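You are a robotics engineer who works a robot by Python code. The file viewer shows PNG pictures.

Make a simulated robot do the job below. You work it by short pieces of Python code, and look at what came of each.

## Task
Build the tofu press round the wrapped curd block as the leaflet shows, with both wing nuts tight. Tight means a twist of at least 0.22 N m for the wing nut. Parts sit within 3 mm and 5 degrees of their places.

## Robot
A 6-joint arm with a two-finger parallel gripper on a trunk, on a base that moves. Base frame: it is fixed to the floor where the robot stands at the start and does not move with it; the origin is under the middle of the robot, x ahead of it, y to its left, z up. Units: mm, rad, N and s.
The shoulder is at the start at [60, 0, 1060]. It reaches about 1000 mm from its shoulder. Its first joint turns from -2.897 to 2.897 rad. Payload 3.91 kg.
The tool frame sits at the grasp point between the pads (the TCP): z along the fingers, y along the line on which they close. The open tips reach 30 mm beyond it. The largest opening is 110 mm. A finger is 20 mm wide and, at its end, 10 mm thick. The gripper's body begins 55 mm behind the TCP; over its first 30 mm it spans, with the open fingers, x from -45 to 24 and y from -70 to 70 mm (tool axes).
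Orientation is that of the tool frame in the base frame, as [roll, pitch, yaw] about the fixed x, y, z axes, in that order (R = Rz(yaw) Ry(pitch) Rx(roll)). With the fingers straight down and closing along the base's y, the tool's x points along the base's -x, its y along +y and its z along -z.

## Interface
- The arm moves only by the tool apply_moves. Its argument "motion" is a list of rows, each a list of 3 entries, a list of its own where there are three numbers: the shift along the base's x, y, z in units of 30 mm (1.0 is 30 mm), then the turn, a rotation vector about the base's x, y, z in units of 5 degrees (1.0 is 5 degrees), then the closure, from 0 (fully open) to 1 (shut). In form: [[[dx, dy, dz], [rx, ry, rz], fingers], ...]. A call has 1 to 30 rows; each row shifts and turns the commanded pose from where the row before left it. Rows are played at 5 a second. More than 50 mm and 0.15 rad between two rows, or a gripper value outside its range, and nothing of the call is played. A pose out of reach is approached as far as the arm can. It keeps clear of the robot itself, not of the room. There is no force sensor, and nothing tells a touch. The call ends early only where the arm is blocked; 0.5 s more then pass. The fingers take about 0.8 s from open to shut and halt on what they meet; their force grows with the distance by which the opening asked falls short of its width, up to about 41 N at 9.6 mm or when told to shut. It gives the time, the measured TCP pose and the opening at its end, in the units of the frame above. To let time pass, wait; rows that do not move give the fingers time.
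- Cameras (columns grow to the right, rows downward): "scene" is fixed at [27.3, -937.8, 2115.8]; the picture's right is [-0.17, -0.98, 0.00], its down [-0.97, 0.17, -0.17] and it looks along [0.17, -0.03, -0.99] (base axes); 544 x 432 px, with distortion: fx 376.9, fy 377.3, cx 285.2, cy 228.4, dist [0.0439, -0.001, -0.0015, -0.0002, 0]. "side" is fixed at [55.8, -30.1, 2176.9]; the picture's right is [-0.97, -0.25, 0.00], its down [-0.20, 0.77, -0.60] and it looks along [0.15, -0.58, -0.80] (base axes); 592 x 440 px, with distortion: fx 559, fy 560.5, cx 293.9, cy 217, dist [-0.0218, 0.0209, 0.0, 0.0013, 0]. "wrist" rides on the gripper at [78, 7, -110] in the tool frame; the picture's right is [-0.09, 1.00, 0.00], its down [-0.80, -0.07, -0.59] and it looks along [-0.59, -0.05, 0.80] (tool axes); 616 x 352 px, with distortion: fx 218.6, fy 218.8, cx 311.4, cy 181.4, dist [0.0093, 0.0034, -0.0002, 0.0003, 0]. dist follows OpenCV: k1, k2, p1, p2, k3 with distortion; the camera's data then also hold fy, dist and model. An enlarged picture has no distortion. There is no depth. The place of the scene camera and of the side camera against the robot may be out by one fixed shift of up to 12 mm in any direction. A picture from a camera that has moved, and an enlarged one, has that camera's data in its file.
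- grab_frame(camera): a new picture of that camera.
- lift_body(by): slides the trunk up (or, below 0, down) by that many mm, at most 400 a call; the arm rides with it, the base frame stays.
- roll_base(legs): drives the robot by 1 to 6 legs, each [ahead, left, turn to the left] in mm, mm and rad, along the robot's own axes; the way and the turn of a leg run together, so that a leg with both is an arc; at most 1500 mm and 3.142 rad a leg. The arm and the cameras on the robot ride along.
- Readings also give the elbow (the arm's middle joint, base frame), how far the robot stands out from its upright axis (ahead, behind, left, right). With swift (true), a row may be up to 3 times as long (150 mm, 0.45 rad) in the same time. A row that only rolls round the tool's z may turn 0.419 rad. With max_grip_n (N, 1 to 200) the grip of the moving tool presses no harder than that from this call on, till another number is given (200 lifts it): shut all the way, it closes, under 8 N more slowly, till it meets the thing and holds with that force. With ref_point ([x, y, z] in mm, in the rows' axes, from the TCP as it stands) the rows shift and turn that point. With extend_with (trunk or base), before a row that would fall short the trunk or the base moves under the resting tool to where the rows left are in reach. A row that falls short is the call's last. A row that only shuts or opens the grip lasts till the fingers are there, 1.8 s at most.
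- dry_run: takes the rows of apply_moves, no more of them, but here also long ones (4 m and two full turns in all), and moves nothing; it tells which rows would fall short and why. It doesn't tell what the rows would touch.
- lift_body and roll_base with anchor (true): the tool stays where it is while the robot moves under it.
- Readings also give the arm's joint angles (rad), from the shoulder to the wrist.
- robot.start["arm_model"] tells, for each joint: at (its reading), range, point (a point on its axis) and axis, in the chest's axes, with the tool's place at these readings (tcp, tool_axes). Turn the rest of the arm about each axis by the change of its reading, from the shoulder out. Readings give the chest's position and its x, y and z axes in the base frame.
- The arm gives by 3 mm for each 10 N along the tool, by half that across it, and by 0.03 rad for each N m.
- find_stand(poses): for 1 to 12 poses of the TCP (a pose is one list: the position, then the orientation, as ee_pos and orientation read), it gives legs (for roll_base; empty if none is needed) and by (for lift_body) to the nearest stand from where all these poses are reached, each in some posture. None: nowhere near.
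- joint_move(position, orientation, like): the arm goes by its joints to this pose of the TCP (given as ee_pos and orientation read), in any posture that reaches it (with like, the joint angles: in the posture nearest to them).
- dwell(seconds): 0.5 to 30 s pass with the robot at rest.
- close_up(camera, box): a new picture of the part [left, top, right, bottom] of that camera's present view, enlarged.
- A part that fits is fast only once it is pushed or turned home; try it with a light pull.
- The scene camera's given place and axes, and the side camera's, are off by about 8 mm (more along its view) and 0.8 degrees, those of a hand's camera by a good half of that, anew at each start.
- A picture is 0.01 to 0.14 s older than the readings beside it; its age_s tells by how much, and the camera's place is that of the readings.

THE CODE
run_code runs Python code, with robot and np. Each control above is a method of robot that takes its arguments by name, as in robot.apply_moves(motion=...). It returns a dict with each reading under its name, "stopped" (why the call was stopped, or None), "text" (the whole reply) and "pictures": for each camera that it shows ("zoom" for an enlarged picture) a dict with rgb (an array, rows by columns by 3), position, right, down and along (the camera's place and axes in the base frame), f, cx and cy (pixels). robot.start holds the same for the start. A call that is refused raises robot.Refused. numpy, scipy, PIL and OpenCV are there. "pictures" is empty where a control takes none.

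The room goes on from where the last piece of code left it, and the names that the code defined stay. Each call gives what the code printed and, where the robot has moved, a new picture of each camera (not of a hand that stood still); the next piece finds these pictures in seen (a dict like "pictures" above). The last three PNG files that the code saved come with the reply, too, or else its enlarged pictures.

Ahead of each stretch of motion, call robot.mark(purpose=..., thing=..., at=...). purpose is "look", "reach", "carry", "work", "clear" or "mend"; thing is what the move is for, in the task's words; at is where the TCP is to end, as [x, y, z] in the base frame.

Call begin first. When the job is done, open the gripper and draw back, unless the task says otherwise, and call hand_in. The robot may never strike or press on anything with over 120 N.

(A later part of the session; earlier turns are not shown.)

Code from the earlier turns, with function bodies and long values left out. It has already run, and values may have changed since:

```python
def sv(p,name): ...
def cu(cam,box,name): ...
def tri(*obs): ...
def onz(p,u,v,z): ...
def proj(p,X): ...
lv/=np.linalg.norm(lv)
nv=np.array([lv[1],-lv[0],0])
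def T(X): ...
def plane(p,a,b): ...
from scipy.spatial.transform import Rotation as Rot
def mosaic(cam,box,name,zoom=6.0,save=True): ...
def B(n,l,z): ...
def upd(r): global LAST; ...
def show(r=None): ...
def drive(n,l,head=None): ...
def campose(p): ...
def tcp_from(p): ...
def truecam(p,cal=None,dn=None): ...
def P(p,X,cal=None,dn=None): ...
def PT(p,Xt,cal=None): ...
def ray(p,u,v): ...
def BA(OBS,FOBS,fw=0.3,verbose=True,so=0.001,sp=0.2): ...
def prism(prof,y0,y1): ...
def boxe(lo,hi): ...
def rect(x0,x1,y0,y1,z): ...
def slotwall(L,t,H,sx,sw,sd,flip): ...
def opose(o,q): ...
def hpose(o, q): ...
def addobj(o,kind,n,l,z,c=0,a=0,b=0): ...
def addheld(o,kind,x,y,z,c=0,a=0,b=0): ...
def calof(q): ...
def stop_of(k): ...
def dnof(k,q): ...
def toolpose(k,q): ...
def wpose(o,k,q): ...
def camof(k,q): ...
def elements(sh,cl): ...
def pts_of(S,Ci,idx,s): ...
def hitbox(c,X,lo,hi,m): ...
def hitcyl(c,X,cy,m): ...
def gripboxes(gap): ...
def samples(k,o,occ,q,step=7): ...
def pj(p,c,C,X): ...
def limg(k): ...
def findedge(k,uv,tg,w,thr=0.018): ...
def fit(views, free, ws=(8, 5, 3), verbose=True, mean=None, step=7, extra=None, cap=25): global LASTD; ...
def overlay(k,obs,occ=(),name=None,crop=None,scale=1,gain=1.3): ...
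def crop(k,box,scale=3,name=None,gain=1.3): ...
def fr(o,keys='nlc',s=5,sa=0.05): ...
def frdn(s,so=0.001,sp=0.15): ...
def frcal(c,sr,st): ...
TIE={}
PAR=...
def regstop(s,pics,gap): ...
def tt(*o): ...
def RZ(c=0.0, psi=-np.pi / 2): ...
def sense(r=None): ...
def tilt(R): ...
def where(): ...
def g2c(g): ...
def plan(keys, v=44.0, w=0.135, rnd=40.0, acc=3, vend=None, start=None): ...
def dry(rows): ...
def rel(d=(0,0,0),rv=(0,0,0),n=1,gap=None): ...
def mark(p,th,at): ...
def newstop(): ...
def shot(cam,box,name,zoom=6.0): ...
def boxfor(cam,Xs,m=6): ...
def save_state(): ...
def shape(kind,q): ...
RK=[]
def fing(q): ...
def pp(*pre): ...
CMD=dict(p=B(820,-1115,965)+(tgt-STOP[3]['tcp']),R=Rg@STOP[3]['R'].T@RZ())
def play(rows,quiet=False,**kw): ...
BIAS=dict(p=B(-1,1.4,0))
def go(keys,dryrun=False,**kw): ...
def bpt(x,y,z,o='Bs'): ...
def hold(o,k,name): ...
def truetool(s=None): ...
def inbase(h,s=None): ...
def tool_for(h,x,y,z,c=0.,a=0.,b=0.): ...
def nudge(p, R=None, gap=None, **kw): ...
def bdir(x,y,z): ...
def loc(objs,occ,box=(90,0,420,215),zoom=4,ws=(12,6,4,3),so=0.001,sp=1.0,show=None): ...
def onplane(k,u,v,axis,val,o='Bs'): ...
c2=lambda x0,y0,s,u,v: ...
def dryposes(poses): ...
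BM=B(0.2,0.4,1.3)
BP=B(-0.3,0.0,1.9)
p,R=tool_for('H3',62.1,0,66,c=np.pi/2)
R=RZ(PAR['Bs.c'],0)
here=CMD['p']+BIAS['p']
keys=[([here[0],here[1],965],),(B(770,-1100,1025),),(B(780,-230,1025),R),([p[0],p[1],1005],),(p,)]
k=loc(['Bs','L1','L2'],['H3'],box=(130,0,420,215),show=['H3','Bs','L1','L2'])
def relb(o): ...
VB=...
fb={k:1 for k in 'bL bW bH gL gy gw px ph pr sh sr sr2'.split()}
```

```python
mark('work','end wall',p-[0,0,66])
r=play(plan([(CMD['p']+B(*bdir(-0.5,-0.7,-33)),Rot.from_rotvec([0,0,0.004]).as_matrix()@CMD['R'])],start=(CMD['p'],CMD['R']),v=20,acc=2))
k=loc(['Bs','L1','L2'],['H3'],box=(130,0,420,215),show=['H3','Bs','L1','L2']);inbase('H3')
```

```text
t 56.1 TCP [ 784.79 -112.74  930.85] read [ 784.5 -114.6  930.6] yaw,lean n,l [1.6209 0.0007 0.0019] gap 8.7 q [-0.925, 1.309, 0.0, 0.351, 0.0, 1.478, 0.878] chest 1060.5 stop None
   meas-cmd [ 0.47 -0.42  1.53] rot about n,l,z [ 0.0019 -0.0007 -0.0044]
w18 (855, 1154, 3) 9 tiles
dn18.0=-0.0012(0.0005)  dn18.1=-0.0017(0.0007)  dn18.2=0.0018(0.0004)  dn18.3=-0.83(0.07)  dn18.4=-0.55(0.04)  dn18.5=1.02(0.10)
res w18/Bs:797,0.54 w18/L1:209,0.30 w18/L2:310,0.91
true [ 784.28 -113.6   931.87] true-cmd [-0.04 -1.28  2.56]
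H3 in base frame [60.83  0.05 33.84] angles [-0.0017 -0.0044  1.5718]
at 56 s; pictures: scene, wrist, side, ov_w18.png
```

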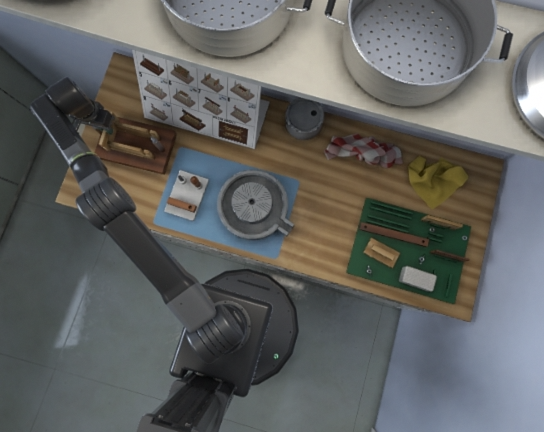

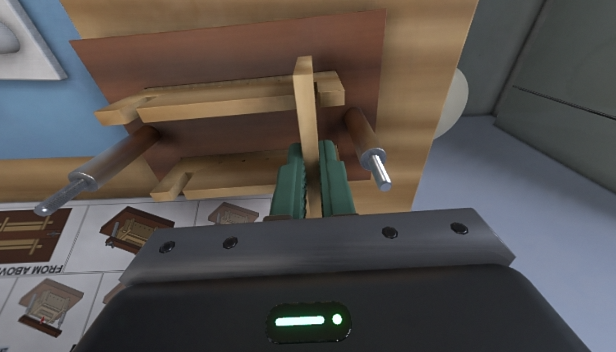

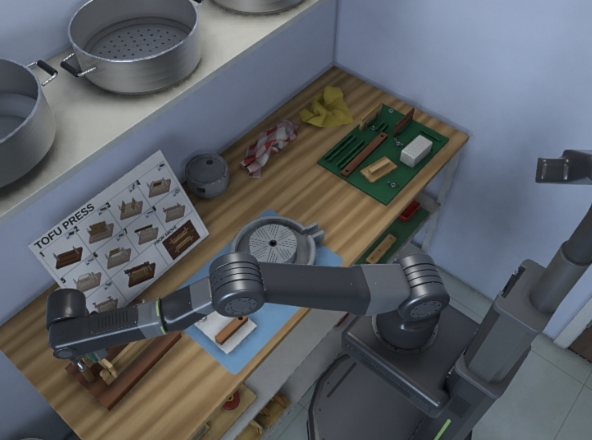

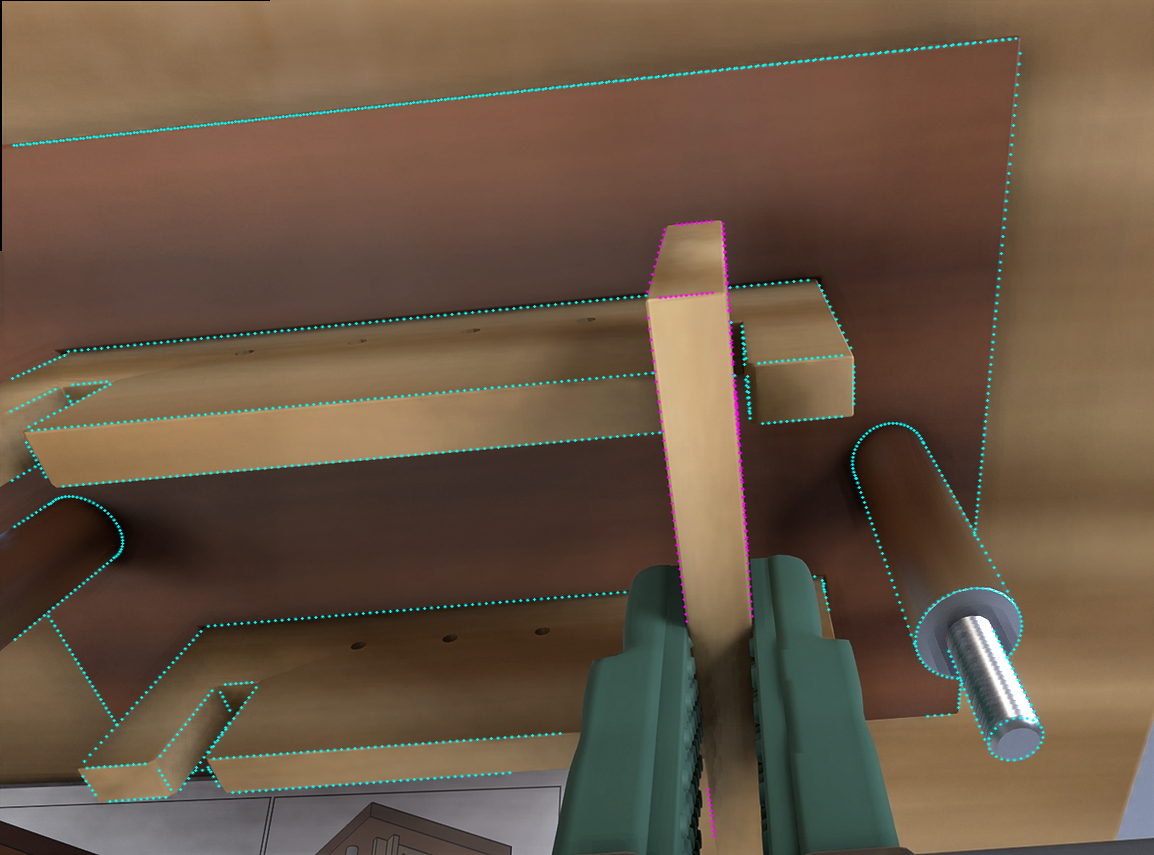

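```python
r=play(rel(bdir(1.1,0,-1.5))+rel((0,0,-9),n=3))
k=loc(['Bs','L1','L2'],['H3'],box=(130,0,420,215),show=['H3','Bs','L1','L2']);inbase('H3')
```

```text
t 57.1 TCP [ 784.4  -110.6   920.92] read [ 783.8 -112.1  919.8] yaw,lean n,l [ 1.6211  0.0002 -0.0016] gap 8.7 q [-0.927, 1.321, 0.0, 0.356, 0.0, 1.463, 0.881] chest 1060.4 stop None
   meas-cmd [0.13 0.61 2.11] rot about n,l,z [-0.0016 -0.0002 -0.0043]
w19 (855, 1154, 3) 9 tiles
dn19.0=-0.0010(0.0005)  dn19.1=-0.0006(0.0007)  dn19.2=0.0006(0.0004)  dn19.3=-1.45(0.06)  dn19.4=-1.15(0.04)  dn19.5=-0.16(0.10)
res w19/Bs:801,0.67 w19/L1:211,0.50 w19/L2:287,0.46
true [ 783.6  -112.27  920.76] true-cmd [-0.67 -1.06  1.94]
H3 in base frame [61.93  0.78 22.72] angles [ 0.0021 -0.0062  1.5707]
at 57 s; pictures: scene, wrist, side, ov_w19.png
```

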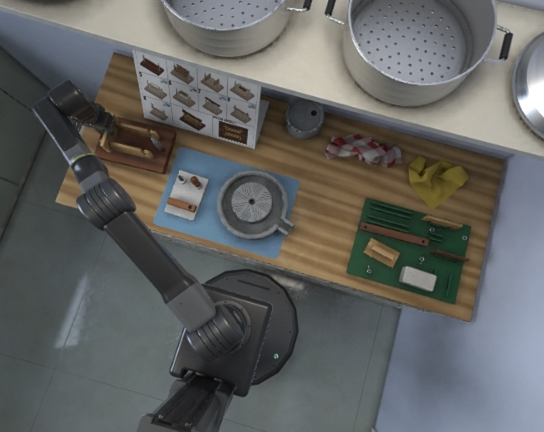

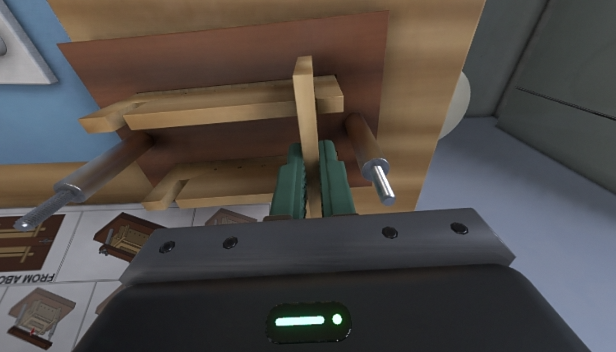

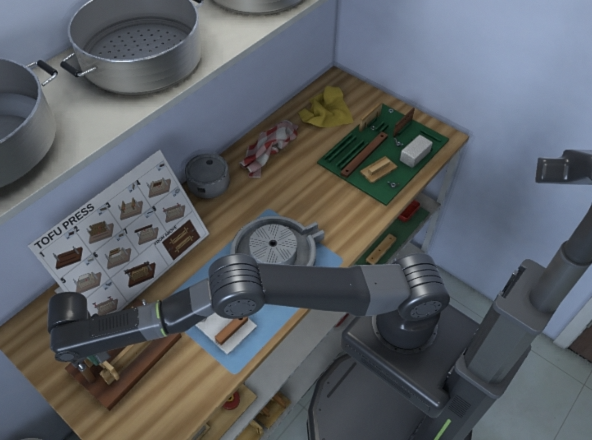

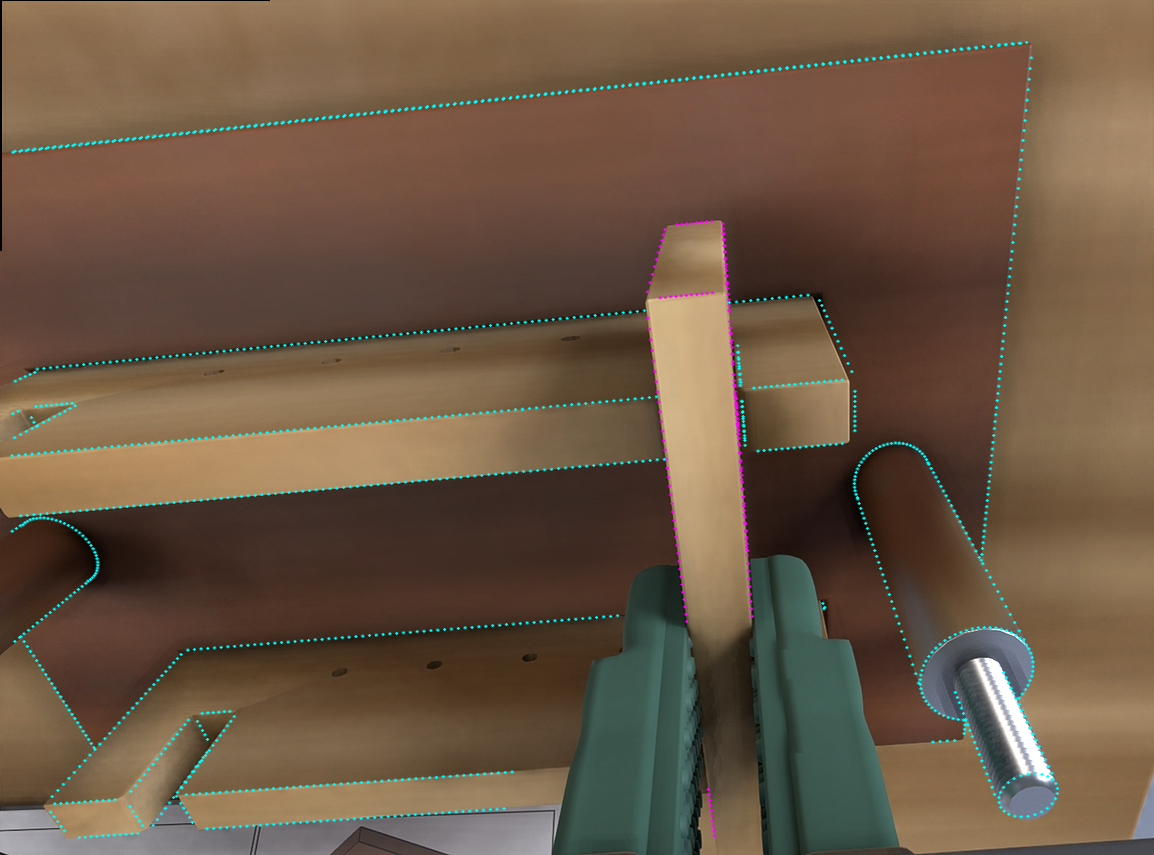

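```python
r=play(plan([(CMD['p']+B(*bdir(0.3,-0.4,-26.5)),)],start=(CMD['p'],CMD['R']),v=8,acc=1.5))
k=loc(['Bs'],['H3','L1','L2'],box=(110,0,420,215));inbase('H3')
fit({k:(['L1','L2'],['H3','Bs'])},{**fr('L1','nlac',0.7,0.004),**fr('L2','nlac',0.7,0.004)},ws=(8,5,3));relb('L1');relb('L2')
overlay(k,['H3','Bs','L1','L2'])
```

```text
t 58.1 TCP [ 783.78 -111.49  898.38] read [ 783.7 -111.6  898.7] yaw,lean n,l [1.6212 0.0048 0.0004] gap 8.7 q [-0.927, 1.346, 0.0, 0.37, -0.003, 1.422, 0.881] chest 1060.6 stop None
   meas-cmd [-0.87 -0.59  6.06] rot about n,l,z [ 0.0004 -0.0048 -0.0042]
w20 (855, 1233, 3) 9 tiles
dn20.0=-0.0011(0.0005)  dn20.1=-0.0005(0.0009)  dn20.2=-0.0002(0.0005)  dn20.3=-0.75(0.08)  dn20.4=-0.67(0.04)  dn20.5=0.68(0.11)
res w20/Bs:830,0.82
true [ 783.4  -112.42  899.05] true-cmd [-1.25 -1.52  6.74]
H3 in base frame [61.9   0.67  1.03] angles [ 0.0005 -0.0015  1.5701]
L1.n=825.20(0.31)  L1.l=-172.30(0.16)  L1.a=0.0014(0.0034)  L1.c=0.0492(0.0032)  L2.n=753.29(0.14)  L2.l=-176.07(0.06)  L2.a=-0.0005(0.0023)  L2.c=0.0501(0.0006)
res w20/L1:79,0.48 w20/L2:355,0.12
L1 in base [ -0.04 -35.83  -5.15] [ 0.0014  0.     -0.0006]
L2 in base [-0.23 36.18 -5.42] [-0.0005  0.      0.0003]
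at 58 s; pictures: scene, wrist, side, ov_w20.png
```

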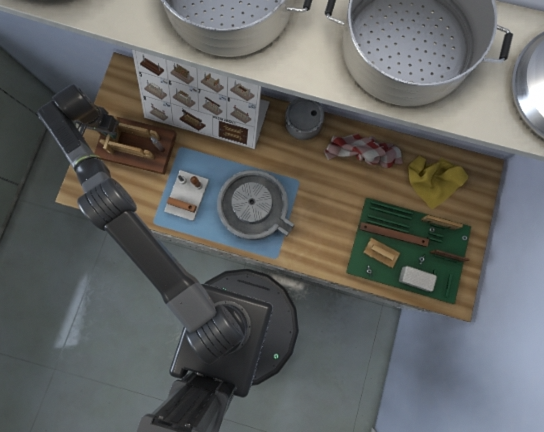

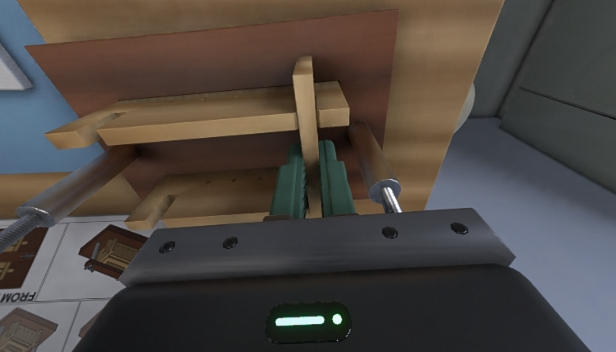

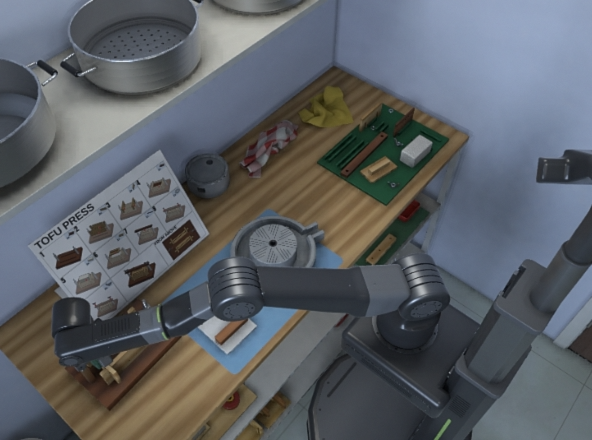

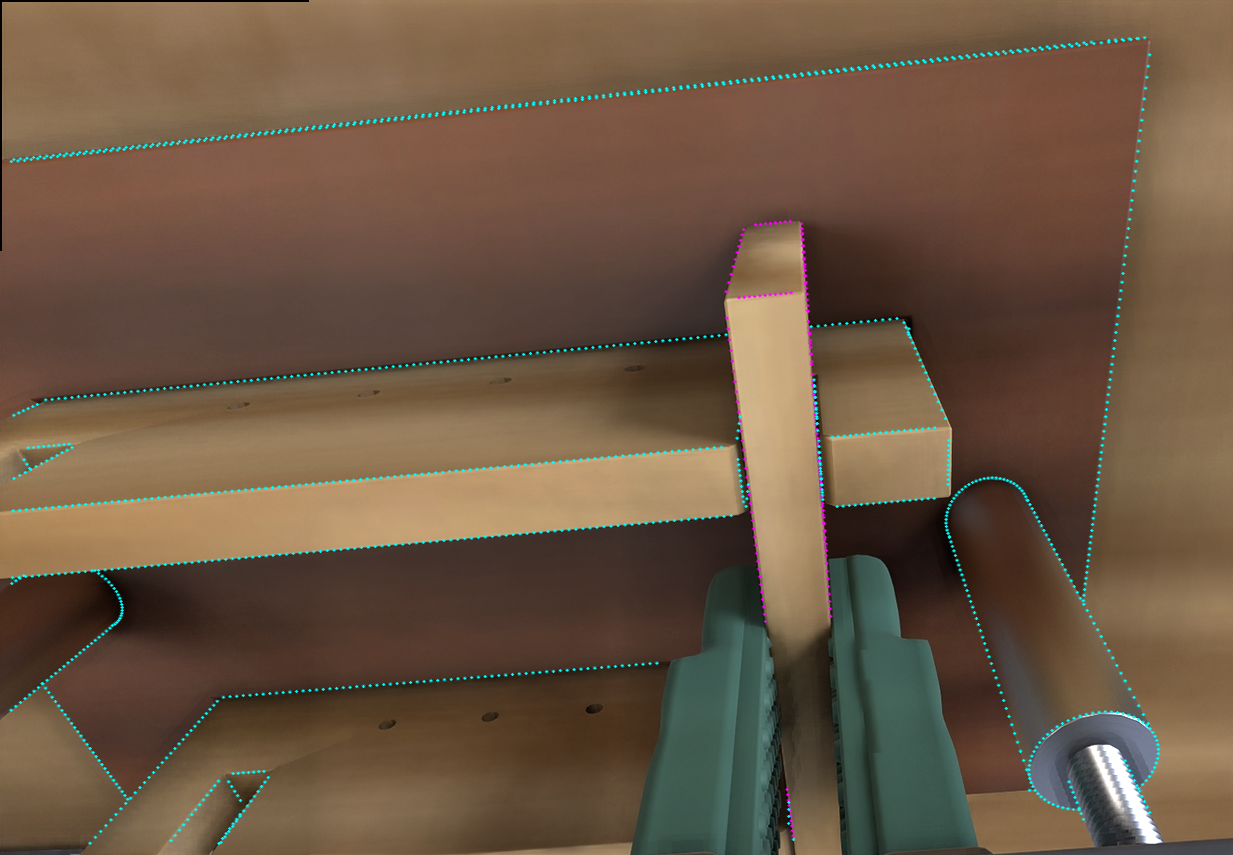

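```python
x,e=inbase('H3');X=bpt(*x);TIE.pop('E2.z')
addobj('E2','end',X@nv,X@lv,X[2],c=PAR['Bs.c']+np.pi/2)
here=CMD['p']+BIAS['p']
mark('clear','end wall',here+[0,0,110])
play(rel((0,0,4),n=1)+rel(gap=19),quiet=True)
here=CMD['p']+BIAS['p']
r=go([([here[0],here[1],985],),(B(780,-170,1005),)],rnd=20,v=40)
def shift_base(n,l):
    t0,R0=sense();t0=t0.copy();R0=R0.copy();drive(n,l);t1,R1=sense()
    dz=Rot.from_matrix(R1@R0.T).as_rotvec()[2];D=Rot.from_rotvec([0,0,dz]).as_matrix()
    CMD['p']=t1+D@(CMD['p']-t0);CMD['p'][2]+=t0[2]-t1[2];CMD['R']=D@CMD['R'];print('turned',round(dz,4));where()
tgt=B(PAR['E1.n'],PAR['E1.l']+4,PAR['mat.z']+PAR['eH']+8);Rg=RZ(PAR['E1.c'])
mark('reach','end wall',tgt)
shift_base(220,-740)
```

```text
H3 in base frame [61.9   0.67  1.03] angles [ 0.0005 -0.0015  1.5701]
t 60.6 TCP [ 780.37 -171.74 1004.56] read [ 780.9 -171.8 1004.4] yaw,lean n,l [1.6205 0.0033 0.0005] gap 18.9 q [-0.881, 1.093, 0.0, 0.597, -0.002, 1.45, 0.836] chest 1061.0 stop None
   meas-cmd [ 0.07 -1.74  1.46] rot about n,l,z [ 0.0005 -0.0033 -0.0048]
leg [  2.41263142 -55.59332499] -0.0045409376717367445
t 61.9 ee [605.7, -549.4, 1004.2] T [ 785.2 -228.5 1004.2] ori [-3.14, 0.001, 2.734] gap 18.9 q [-0.881, 1.093, 0.0, 0.595, -0.003, 1.452, 0.836] base [-122.7, -757.0, -0.454] chestz 1059.8 stopped None
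base T [ 221.4 -734.2    0. ]
turned -0.0043
t 61.9 TCP [ 784.63 -228.15 1003.78] read [ 785.2 -228.5 1004.2] yaw,lean n,l [ 1.6162  0.0022 -0.0039] gap 18.9 q [-0.881, 1.093, 0.0, 0.595, -0.003, 1.452, 0.836] chest 1059.8 stop None
at 62 s; pictures: scene, wrist, side
```

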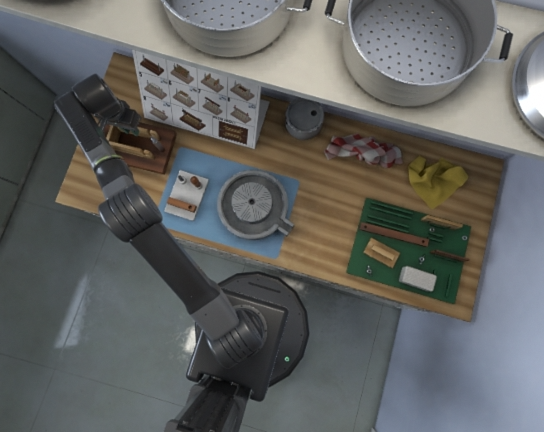

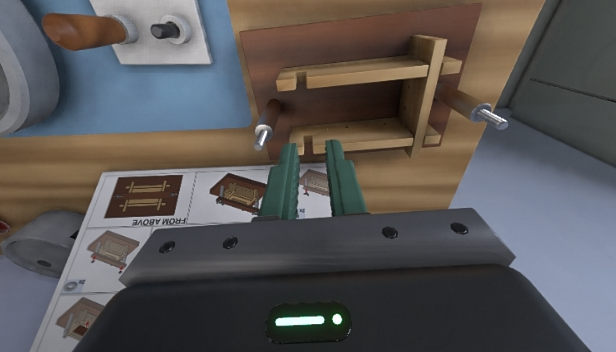

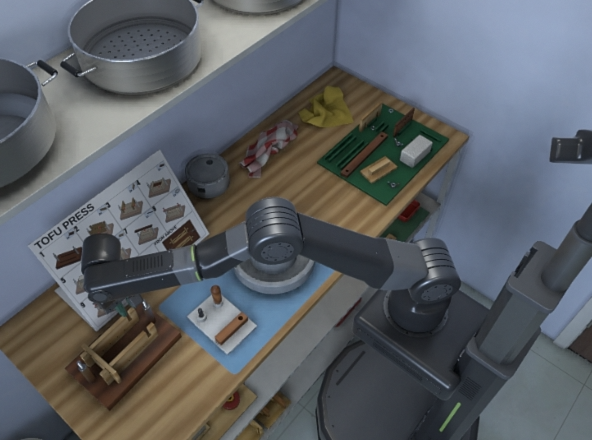

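```python
k=loc(['Bs','L1','L2','E2'],[],box=(225,0,520,175),show=['Bs','L1','L2','E2']);print(k)
BIAS['p']=BM
keys=[(B(800,-1150,1000),Rg,36),([tgt[0],tgt[1],950],),(tgt,)]
go(keys,dryrun=True,rnd=[60,35],v=[48,44,34])
r=go(keys,rnd=[60,35],v=[48,44,34])
k=loc(['E1','F','Rb','W1'],RK[2:],box=(100,0,400,215),show=['E1','F','Rb','W1','W2','N2'])
print('target',T(tgt))
```

```text
w21 (696, 1172, 3) 9 tiles
dn21.0=0.0012(0.0006)  dn21.1=-0.0003(0.0006)  dn21.2=0.0004(0.0004)  dn21.3=-0.25(0.08)  dn21.4=-0.46(0.10)  dn21.5=1.68(0.11)
res w21/Bs:867,0.45 w21/L1:192,0.90 w21/L2:266,0.24 w21/E2:232,0.17
true [ 784.61 -228.68 1005.46] true-cmd [ 0.04 -2.26  2.36]
w21
27 rows: every row is in reach
t 68.3 TCP [  820.41 -1281.71   878.01] read [  818.9 -1282.4   877.1] yaw,lean n,l [ 0.0017 -0.0059  0.0004] gap 35.7 q [0.705, 1.382, 0.0, 0.344, -0.003, 1.417, 0.866] chest 1059.4 stop None
   meas-cmd [ 3.02 -1.59  2.11] rot about n,l,z [ 0.0004  0.0059 -0.0041]
w22 (855, 1193, 3) 9 tiles
dn22.0=-0.0003(0.0008)  dn22.1=0.0000(0.0008)  dn22.2=0.0003(0.0005)  dn22.3=-0.22(0.05)  dn22.4=0.52(0.06)  dn22.5=-0.38(0.10)
res w22/E1:269,0.31 w22/F:109,0.25 w22/Rb:380,0.37 w22/W1:99,0.59
true [  819.99 -1281.34   877.63] true-cmd [ 2.59 -1.22  1.73]
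target [  817.6 -1279.7   877.2]
at 68 s; pictures: scene, wrist, side, ov_w21.png, ov_w22.png
```

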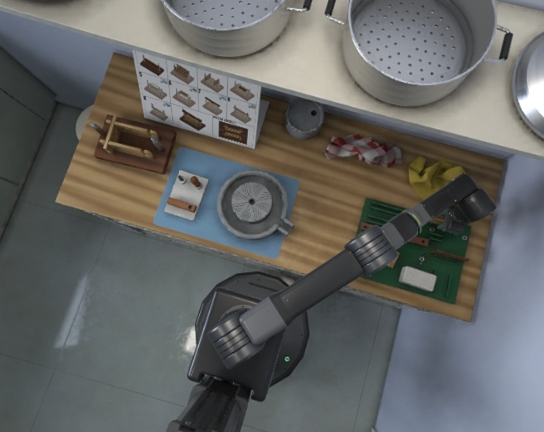

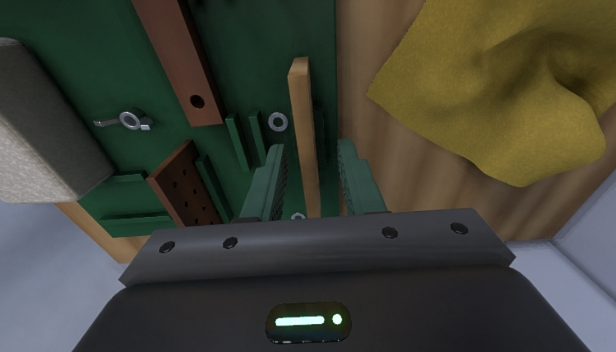

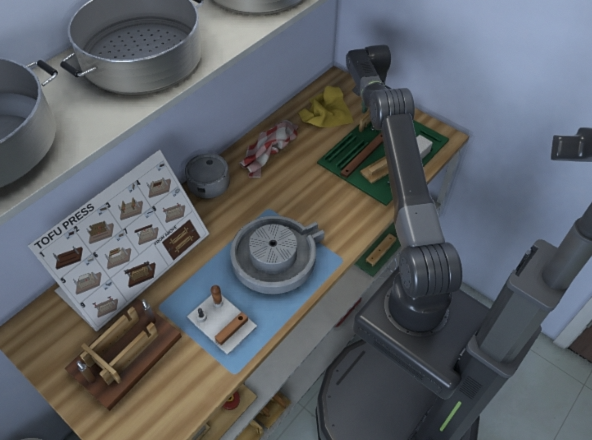

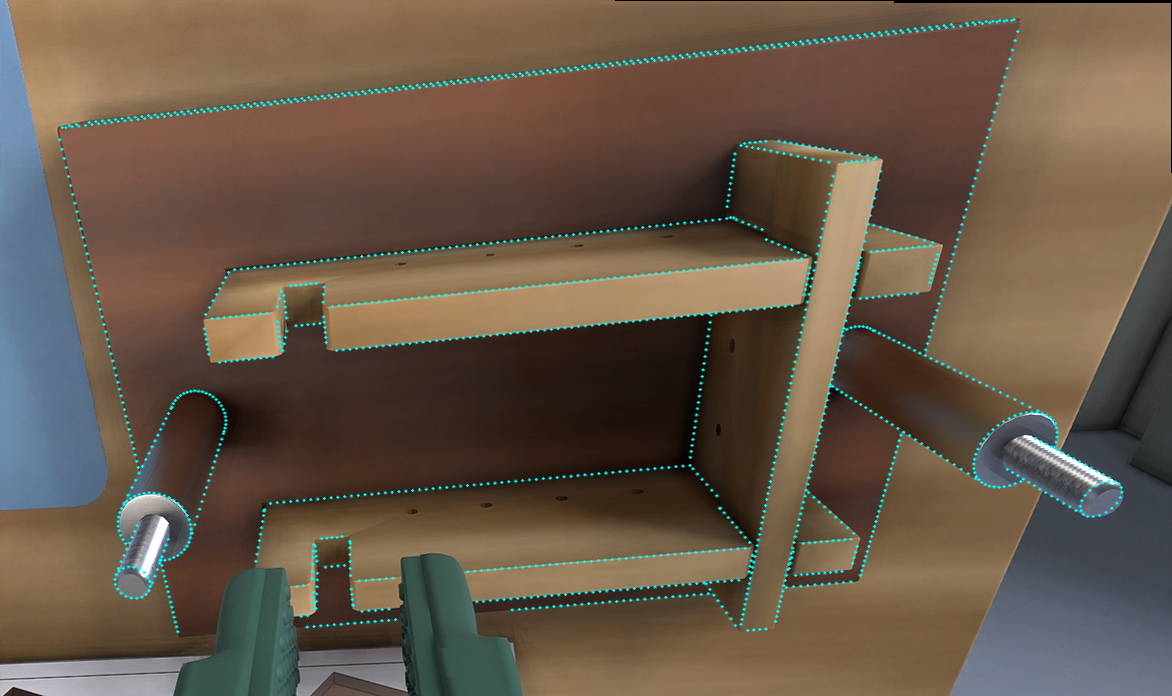

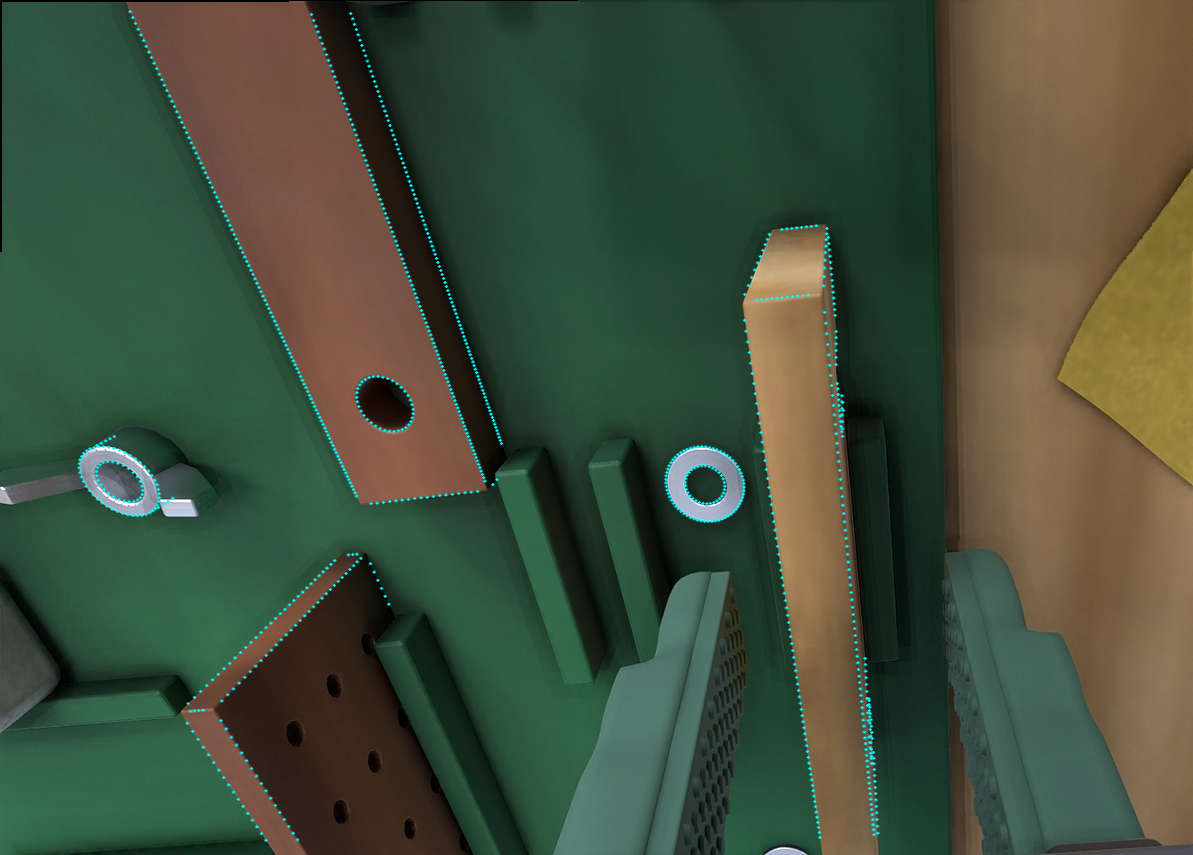

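```python
r=play(rel((-2.2,0,0),rv=(0,0,0.003),gap=22)+rel(gap=0))
k=loc(['F','Rb','W1'],RK[2:]+['E1'],box=(100,0,400,215))
fit({k:(['E1'],RK[2:])},{**fr('E1','nlc',1,0.005),'E1.a':0.005},ws=(8,4,3))
hold('E1',k,'H4');overlay(k,['H4','F','Rb','W1'],RK[2:])
```

```text
t 69.0 TCP [  817.04 -1282.16   877.06] read [  815.3 -1281.7   876.9] yaw,lean n,l [ 0.0022 -0.0039 -0.0068] gap 8.7 q [0.705, 1.37, 0.0, 0.372, -0.009, 1.396, 0.866] chest 1059.4 stop None
   meas-cmd [ 1.85 -2.03  1.16] rot about n,l,z [-0.0069  0.0039 -0.0066]
w23 (855, 1193, 3) 9 tiles
dn23.0=0.0000(0.0009)  dn23.1=0.0004(0.0010)  dn23.2=0.0000(0.0007)  dn23.3=0.30(0.13)  dn23.4=0.59(0.08)  dn23.5=0.97(0.16)
res w23/F:109,0.23 w23/Rb:376,0.36 w23/W1:99,0.58
true [  817.05 -1281.5    878.04] true-cmd [ 1.86 -1.38  2.13]
E1.n=816.96(0.11)  E1.l=-1284.18(0.09)  E1.c=0.0015(0.0018)  E1.a=0.0022(0.0017)
res w23/E1:157,0.59
H4.x=-2.20  H4.y=0.19  H4.z=68.03  H4.a=-0.0021  H4.b=-0.0070  H4.c=-0.0007
at 69 s; pictures: scene, wrist, side, ov_w23.png
```

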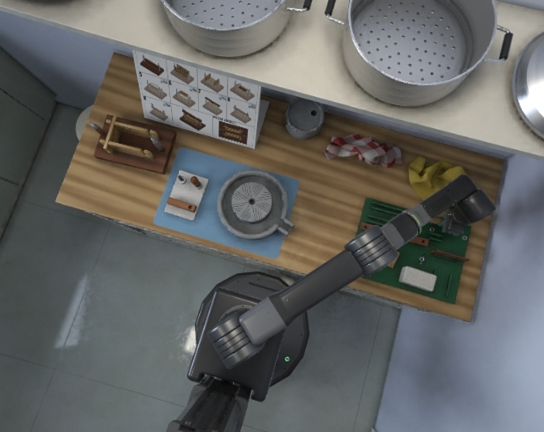

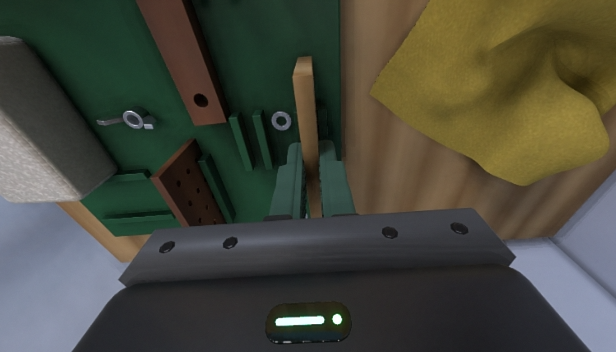

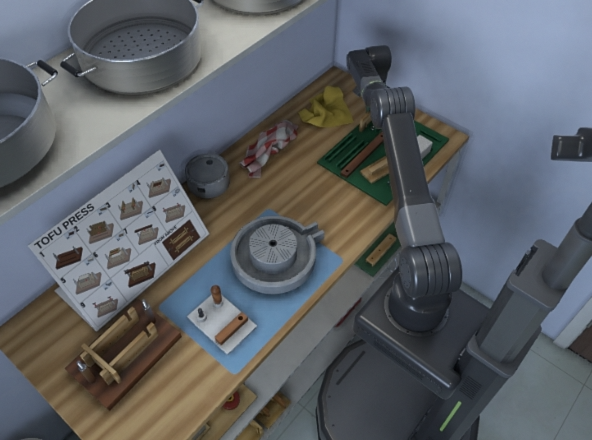

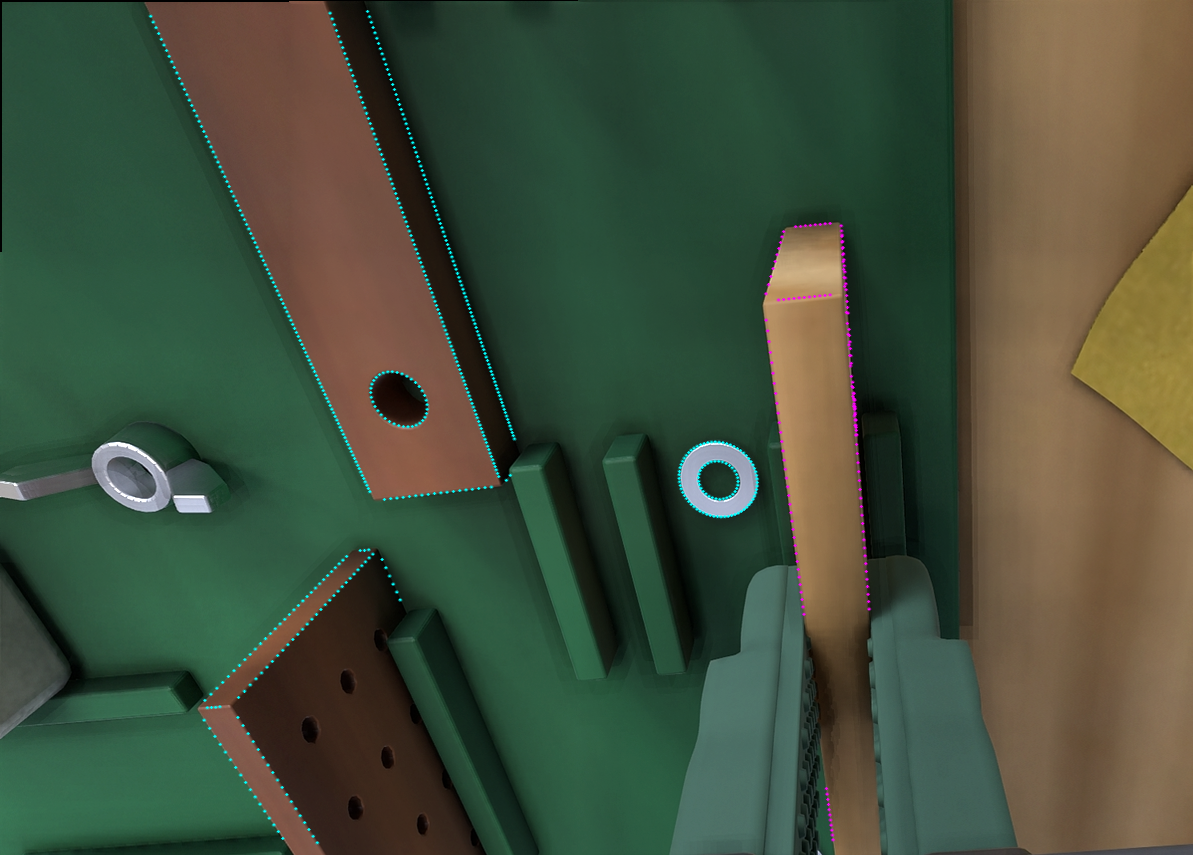

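```python
p,R=tool_for('H4',-61.9,0.2,65,c=np.pi/2)
R=RZ(PAR['Bs.c']+0.008,0)
here=CMD['p']+B(1.9,-1.4,2);BIAS['p']=B(-0.2,-1.3,2.3)
mark('carry','end wall',p-[0,0,65])
keys=[([here[0]-BIAS['p'][0]*0+BIAS['p'][0]-B(1.9,-1.4,0)[0],here[1]+BIAS['p'][1]-B(1.9,-1.4,0)[1],955],),(B(800,-1100,1025),),([p[0],p[1],1028],R),(p,)]
go(keys,dryrun=True,rnd=[35,60,20],v=[44,49,49,28],acc=2.5)
r=go(keys,rnd=[35,60,20],v=[44,49,49,28],acc=2.5)
k=loc(['Bs','L1','L2','E2'],['H4'],box=(200,0,520,215));
fit({k:(['H4'],['L1','L2'])},{'H4.x':1.5,'H4.y':0.5,'H4.z':0.5,'H4.b':0.005,'H4.c':0.003,'H4.a':0.003},ws=(8,5,3))
inbase('H4');overlay(k,['H4','Bs','L1','L2','E2'])
```

```text
27 rows: every row is in reach
t 75.6 TCP [ 790.92 -237.81  963.16] read [ 789.3 -237.6  962.6] yaw,lean n,l [ 1.6243  0.0032 -0.0034] gap 8.8 q [-0.869, 1.121, 0.0, 0.658, -0.003, 1.36, 0.817] chest 1060.2 stop None
   meas-cmd [ 1.1  -3.05  1.75] rot about n,l,z [-0.0033 -0.0032 -0.0043]
w24 (855, 1272, 3) 9 tiles
dn24.0=0.0013(0.0006)  dn24.1=-0.0001(0.0006)  dn24.2=-0.0002(0.0004)  dn24.3=-2.00(0.06)  dn24.4=1.21(0.08)  dn24.5=0.47(0.09)
res w24/Bs:767,0.52 w24/L1:161,1.10 w24/L2:289,0.21 w24/E2:287,0.20
true [ 788.59 -237.6   963.63] true-cmd [-1.23 -2.84  2.22]
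H4.x=-2.14(0.12)  H4.y=0.11(0.07)  H4.z=67.90(0.44)  H4.b=-0.0077(0.0019)  H4.c=-0.0004(0.0014)  H4.a=0.0001(0.0012)
res w24/H4:177,0.26
H4 in base frame [-63.48   1.67  65.04] angles [ 0.0024 -0.0051  1.5739]
at 76 s; pictures: scene, wrist, side, ov_w24.png
```

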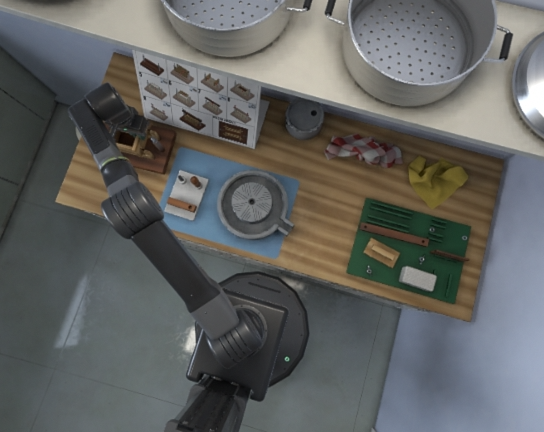

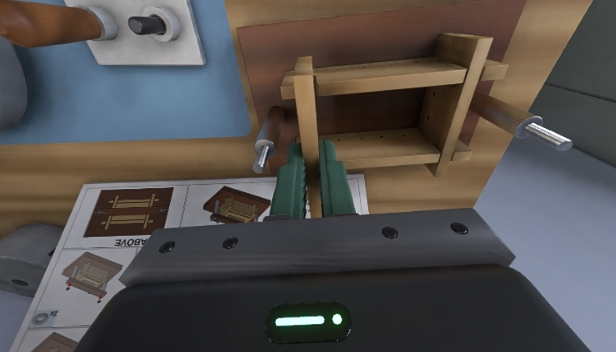

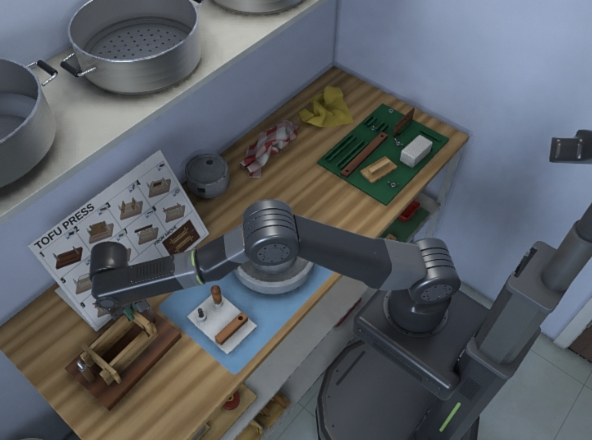

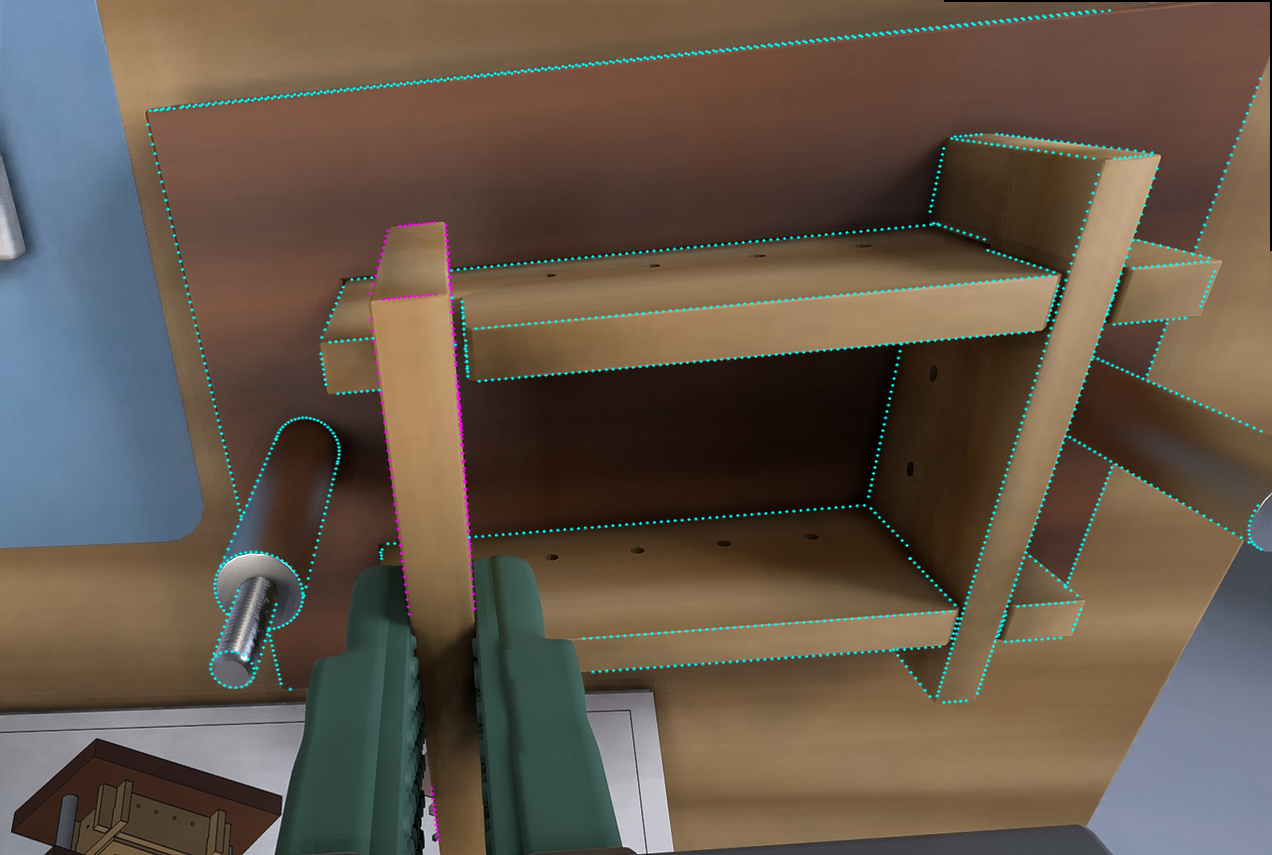

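```python
mark('work','end wall',p-[0,0,65])
r=play(rel(bdir(1.4,-1.3,-3),rv=(0,0,-0.002))+plan([(CMD['p']+B(0,0,-28),)],start=(CMD['p'],CMD['R']),v=16,acc=1.5))
k=loc(['Bs','L1','L2','E2'],['H4'],box=(200,0,520,215),show=['H4','Bs','L1','L2','E2']);inbase('H4')
```

```text
t 76.8 TCP [ 791.35 -234.15  931.42] read [ 790.7 -234.3  932.1] yaw,lean n,l [ 1.6236  0.0026 -0.0041] gap 8.8 q [-0.869, 1.162, 0.0, 0.661, -0.003, 1.316, 0.817] chest 1060.2 stop None
   meas-cmd [ 0.29 -0.86  1.01] rot about n,l,z [-0.0041 -0.0026 -0.0031]
w25 (855, 1272, 3) 9 tiles
dn25.0=0.0017(0.0006)  dn25.1=-0.0013(0.0005)  dn25.2=0.0011(0.0003)  dn25.3=-0.55(0.04)  dn25.4=-0.99(0.05)  dn25.5=0.49(0.08)
res w25/Bs:728,0.76 w25/L1:175,1.26 w25/L2:322,0.20 w25/E2:322,0.70
true [ 791.28 -235.28  931.91] true-cmd [ 0.23 -1.99  1.5 ]
H4 in base frame [-61.28  -1.16  33.32] angles [ 0.0022 -0.0047  1.5744]
at 77 s; pictures: scene, wrist, side, ov_w25.png
```

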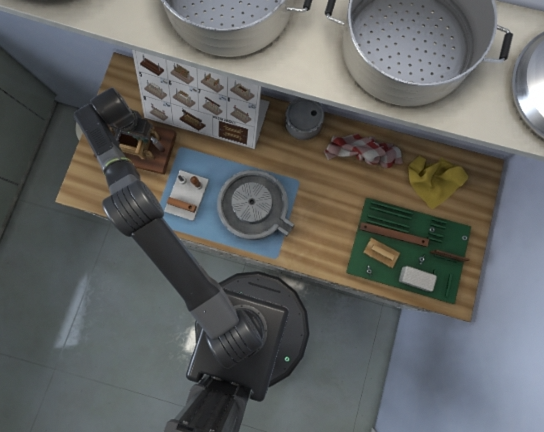

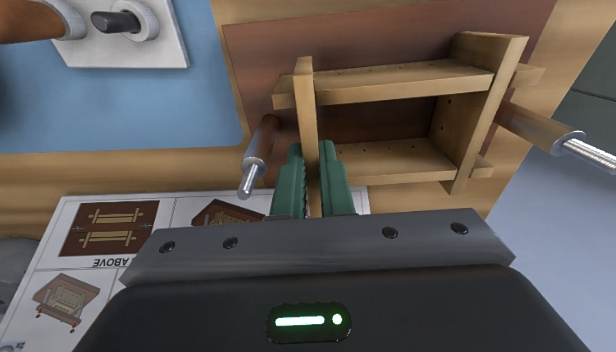

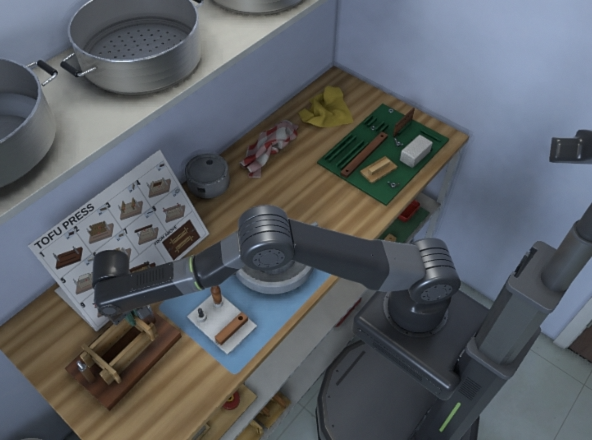

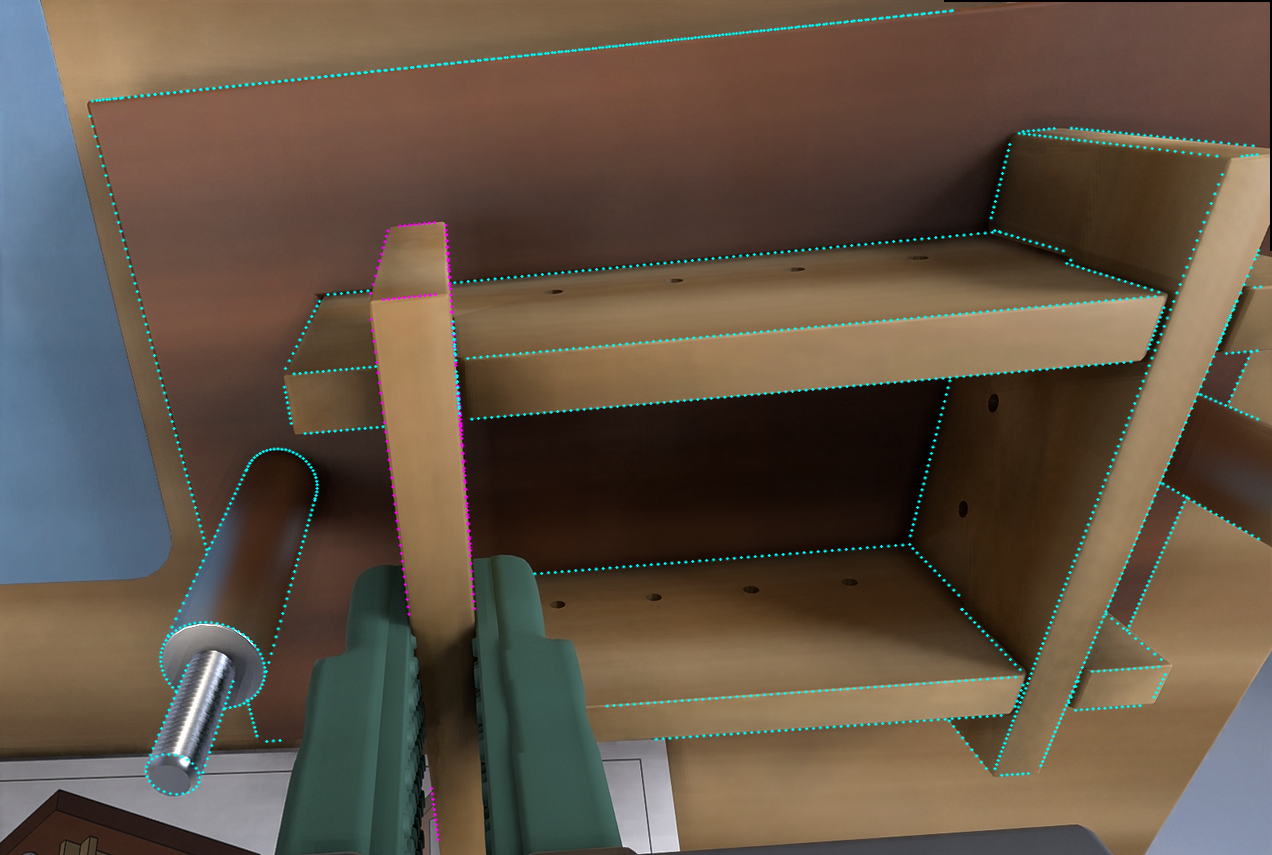

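```python
r=play(rel(bdir(-0.4,1.0,-1.2))+rel((0,0,-9),n=3))
k=loc(['Bs','E2'],['H4','L1','L2'],box=(200,0,520,215),show=['H4','Bs','L1','L2','E2']);inbase('H4')
```

```text
t 77.9 TCP [ 790.47 -234.7   921.74] read [ 789.4 -235.9  920.9] yaw,lean n,l [ 1.6235  0.0017 -0.0026] gap 8.8 q [-0.871, 1.171, 0.0, 0.675, -0.003, 1.295, 0.819] chest 1060.2 stop None
   meas-cmd [ 0.4  -0.96  1.53] rot about n,l,z [-0.0026 -0.0017 -0.0031]
w26 (855, 1272, 3) 9 tiles
dn26.0=0.0004(0.0007)  dn26.1=0.0002(0.0006)  dn26.2=0.0005(0.0004)  dn26.3=-1.28(0.05)  dn26.4=-0.17(0.07)  dn26.5=0.41(0.08)
res w26/Bs:750,0.45 w26/E2:305,0.23
true [ 789.4  -235.41  922.15] true-cmd [-0.68 -1.67  1.94]
H4 in base frame [-61.35   0.85  23.56] angles [ 0.0025 -0.0066  1.5738]
at 78 s; pictures: scene, wrist, side, ov_w26.png
```

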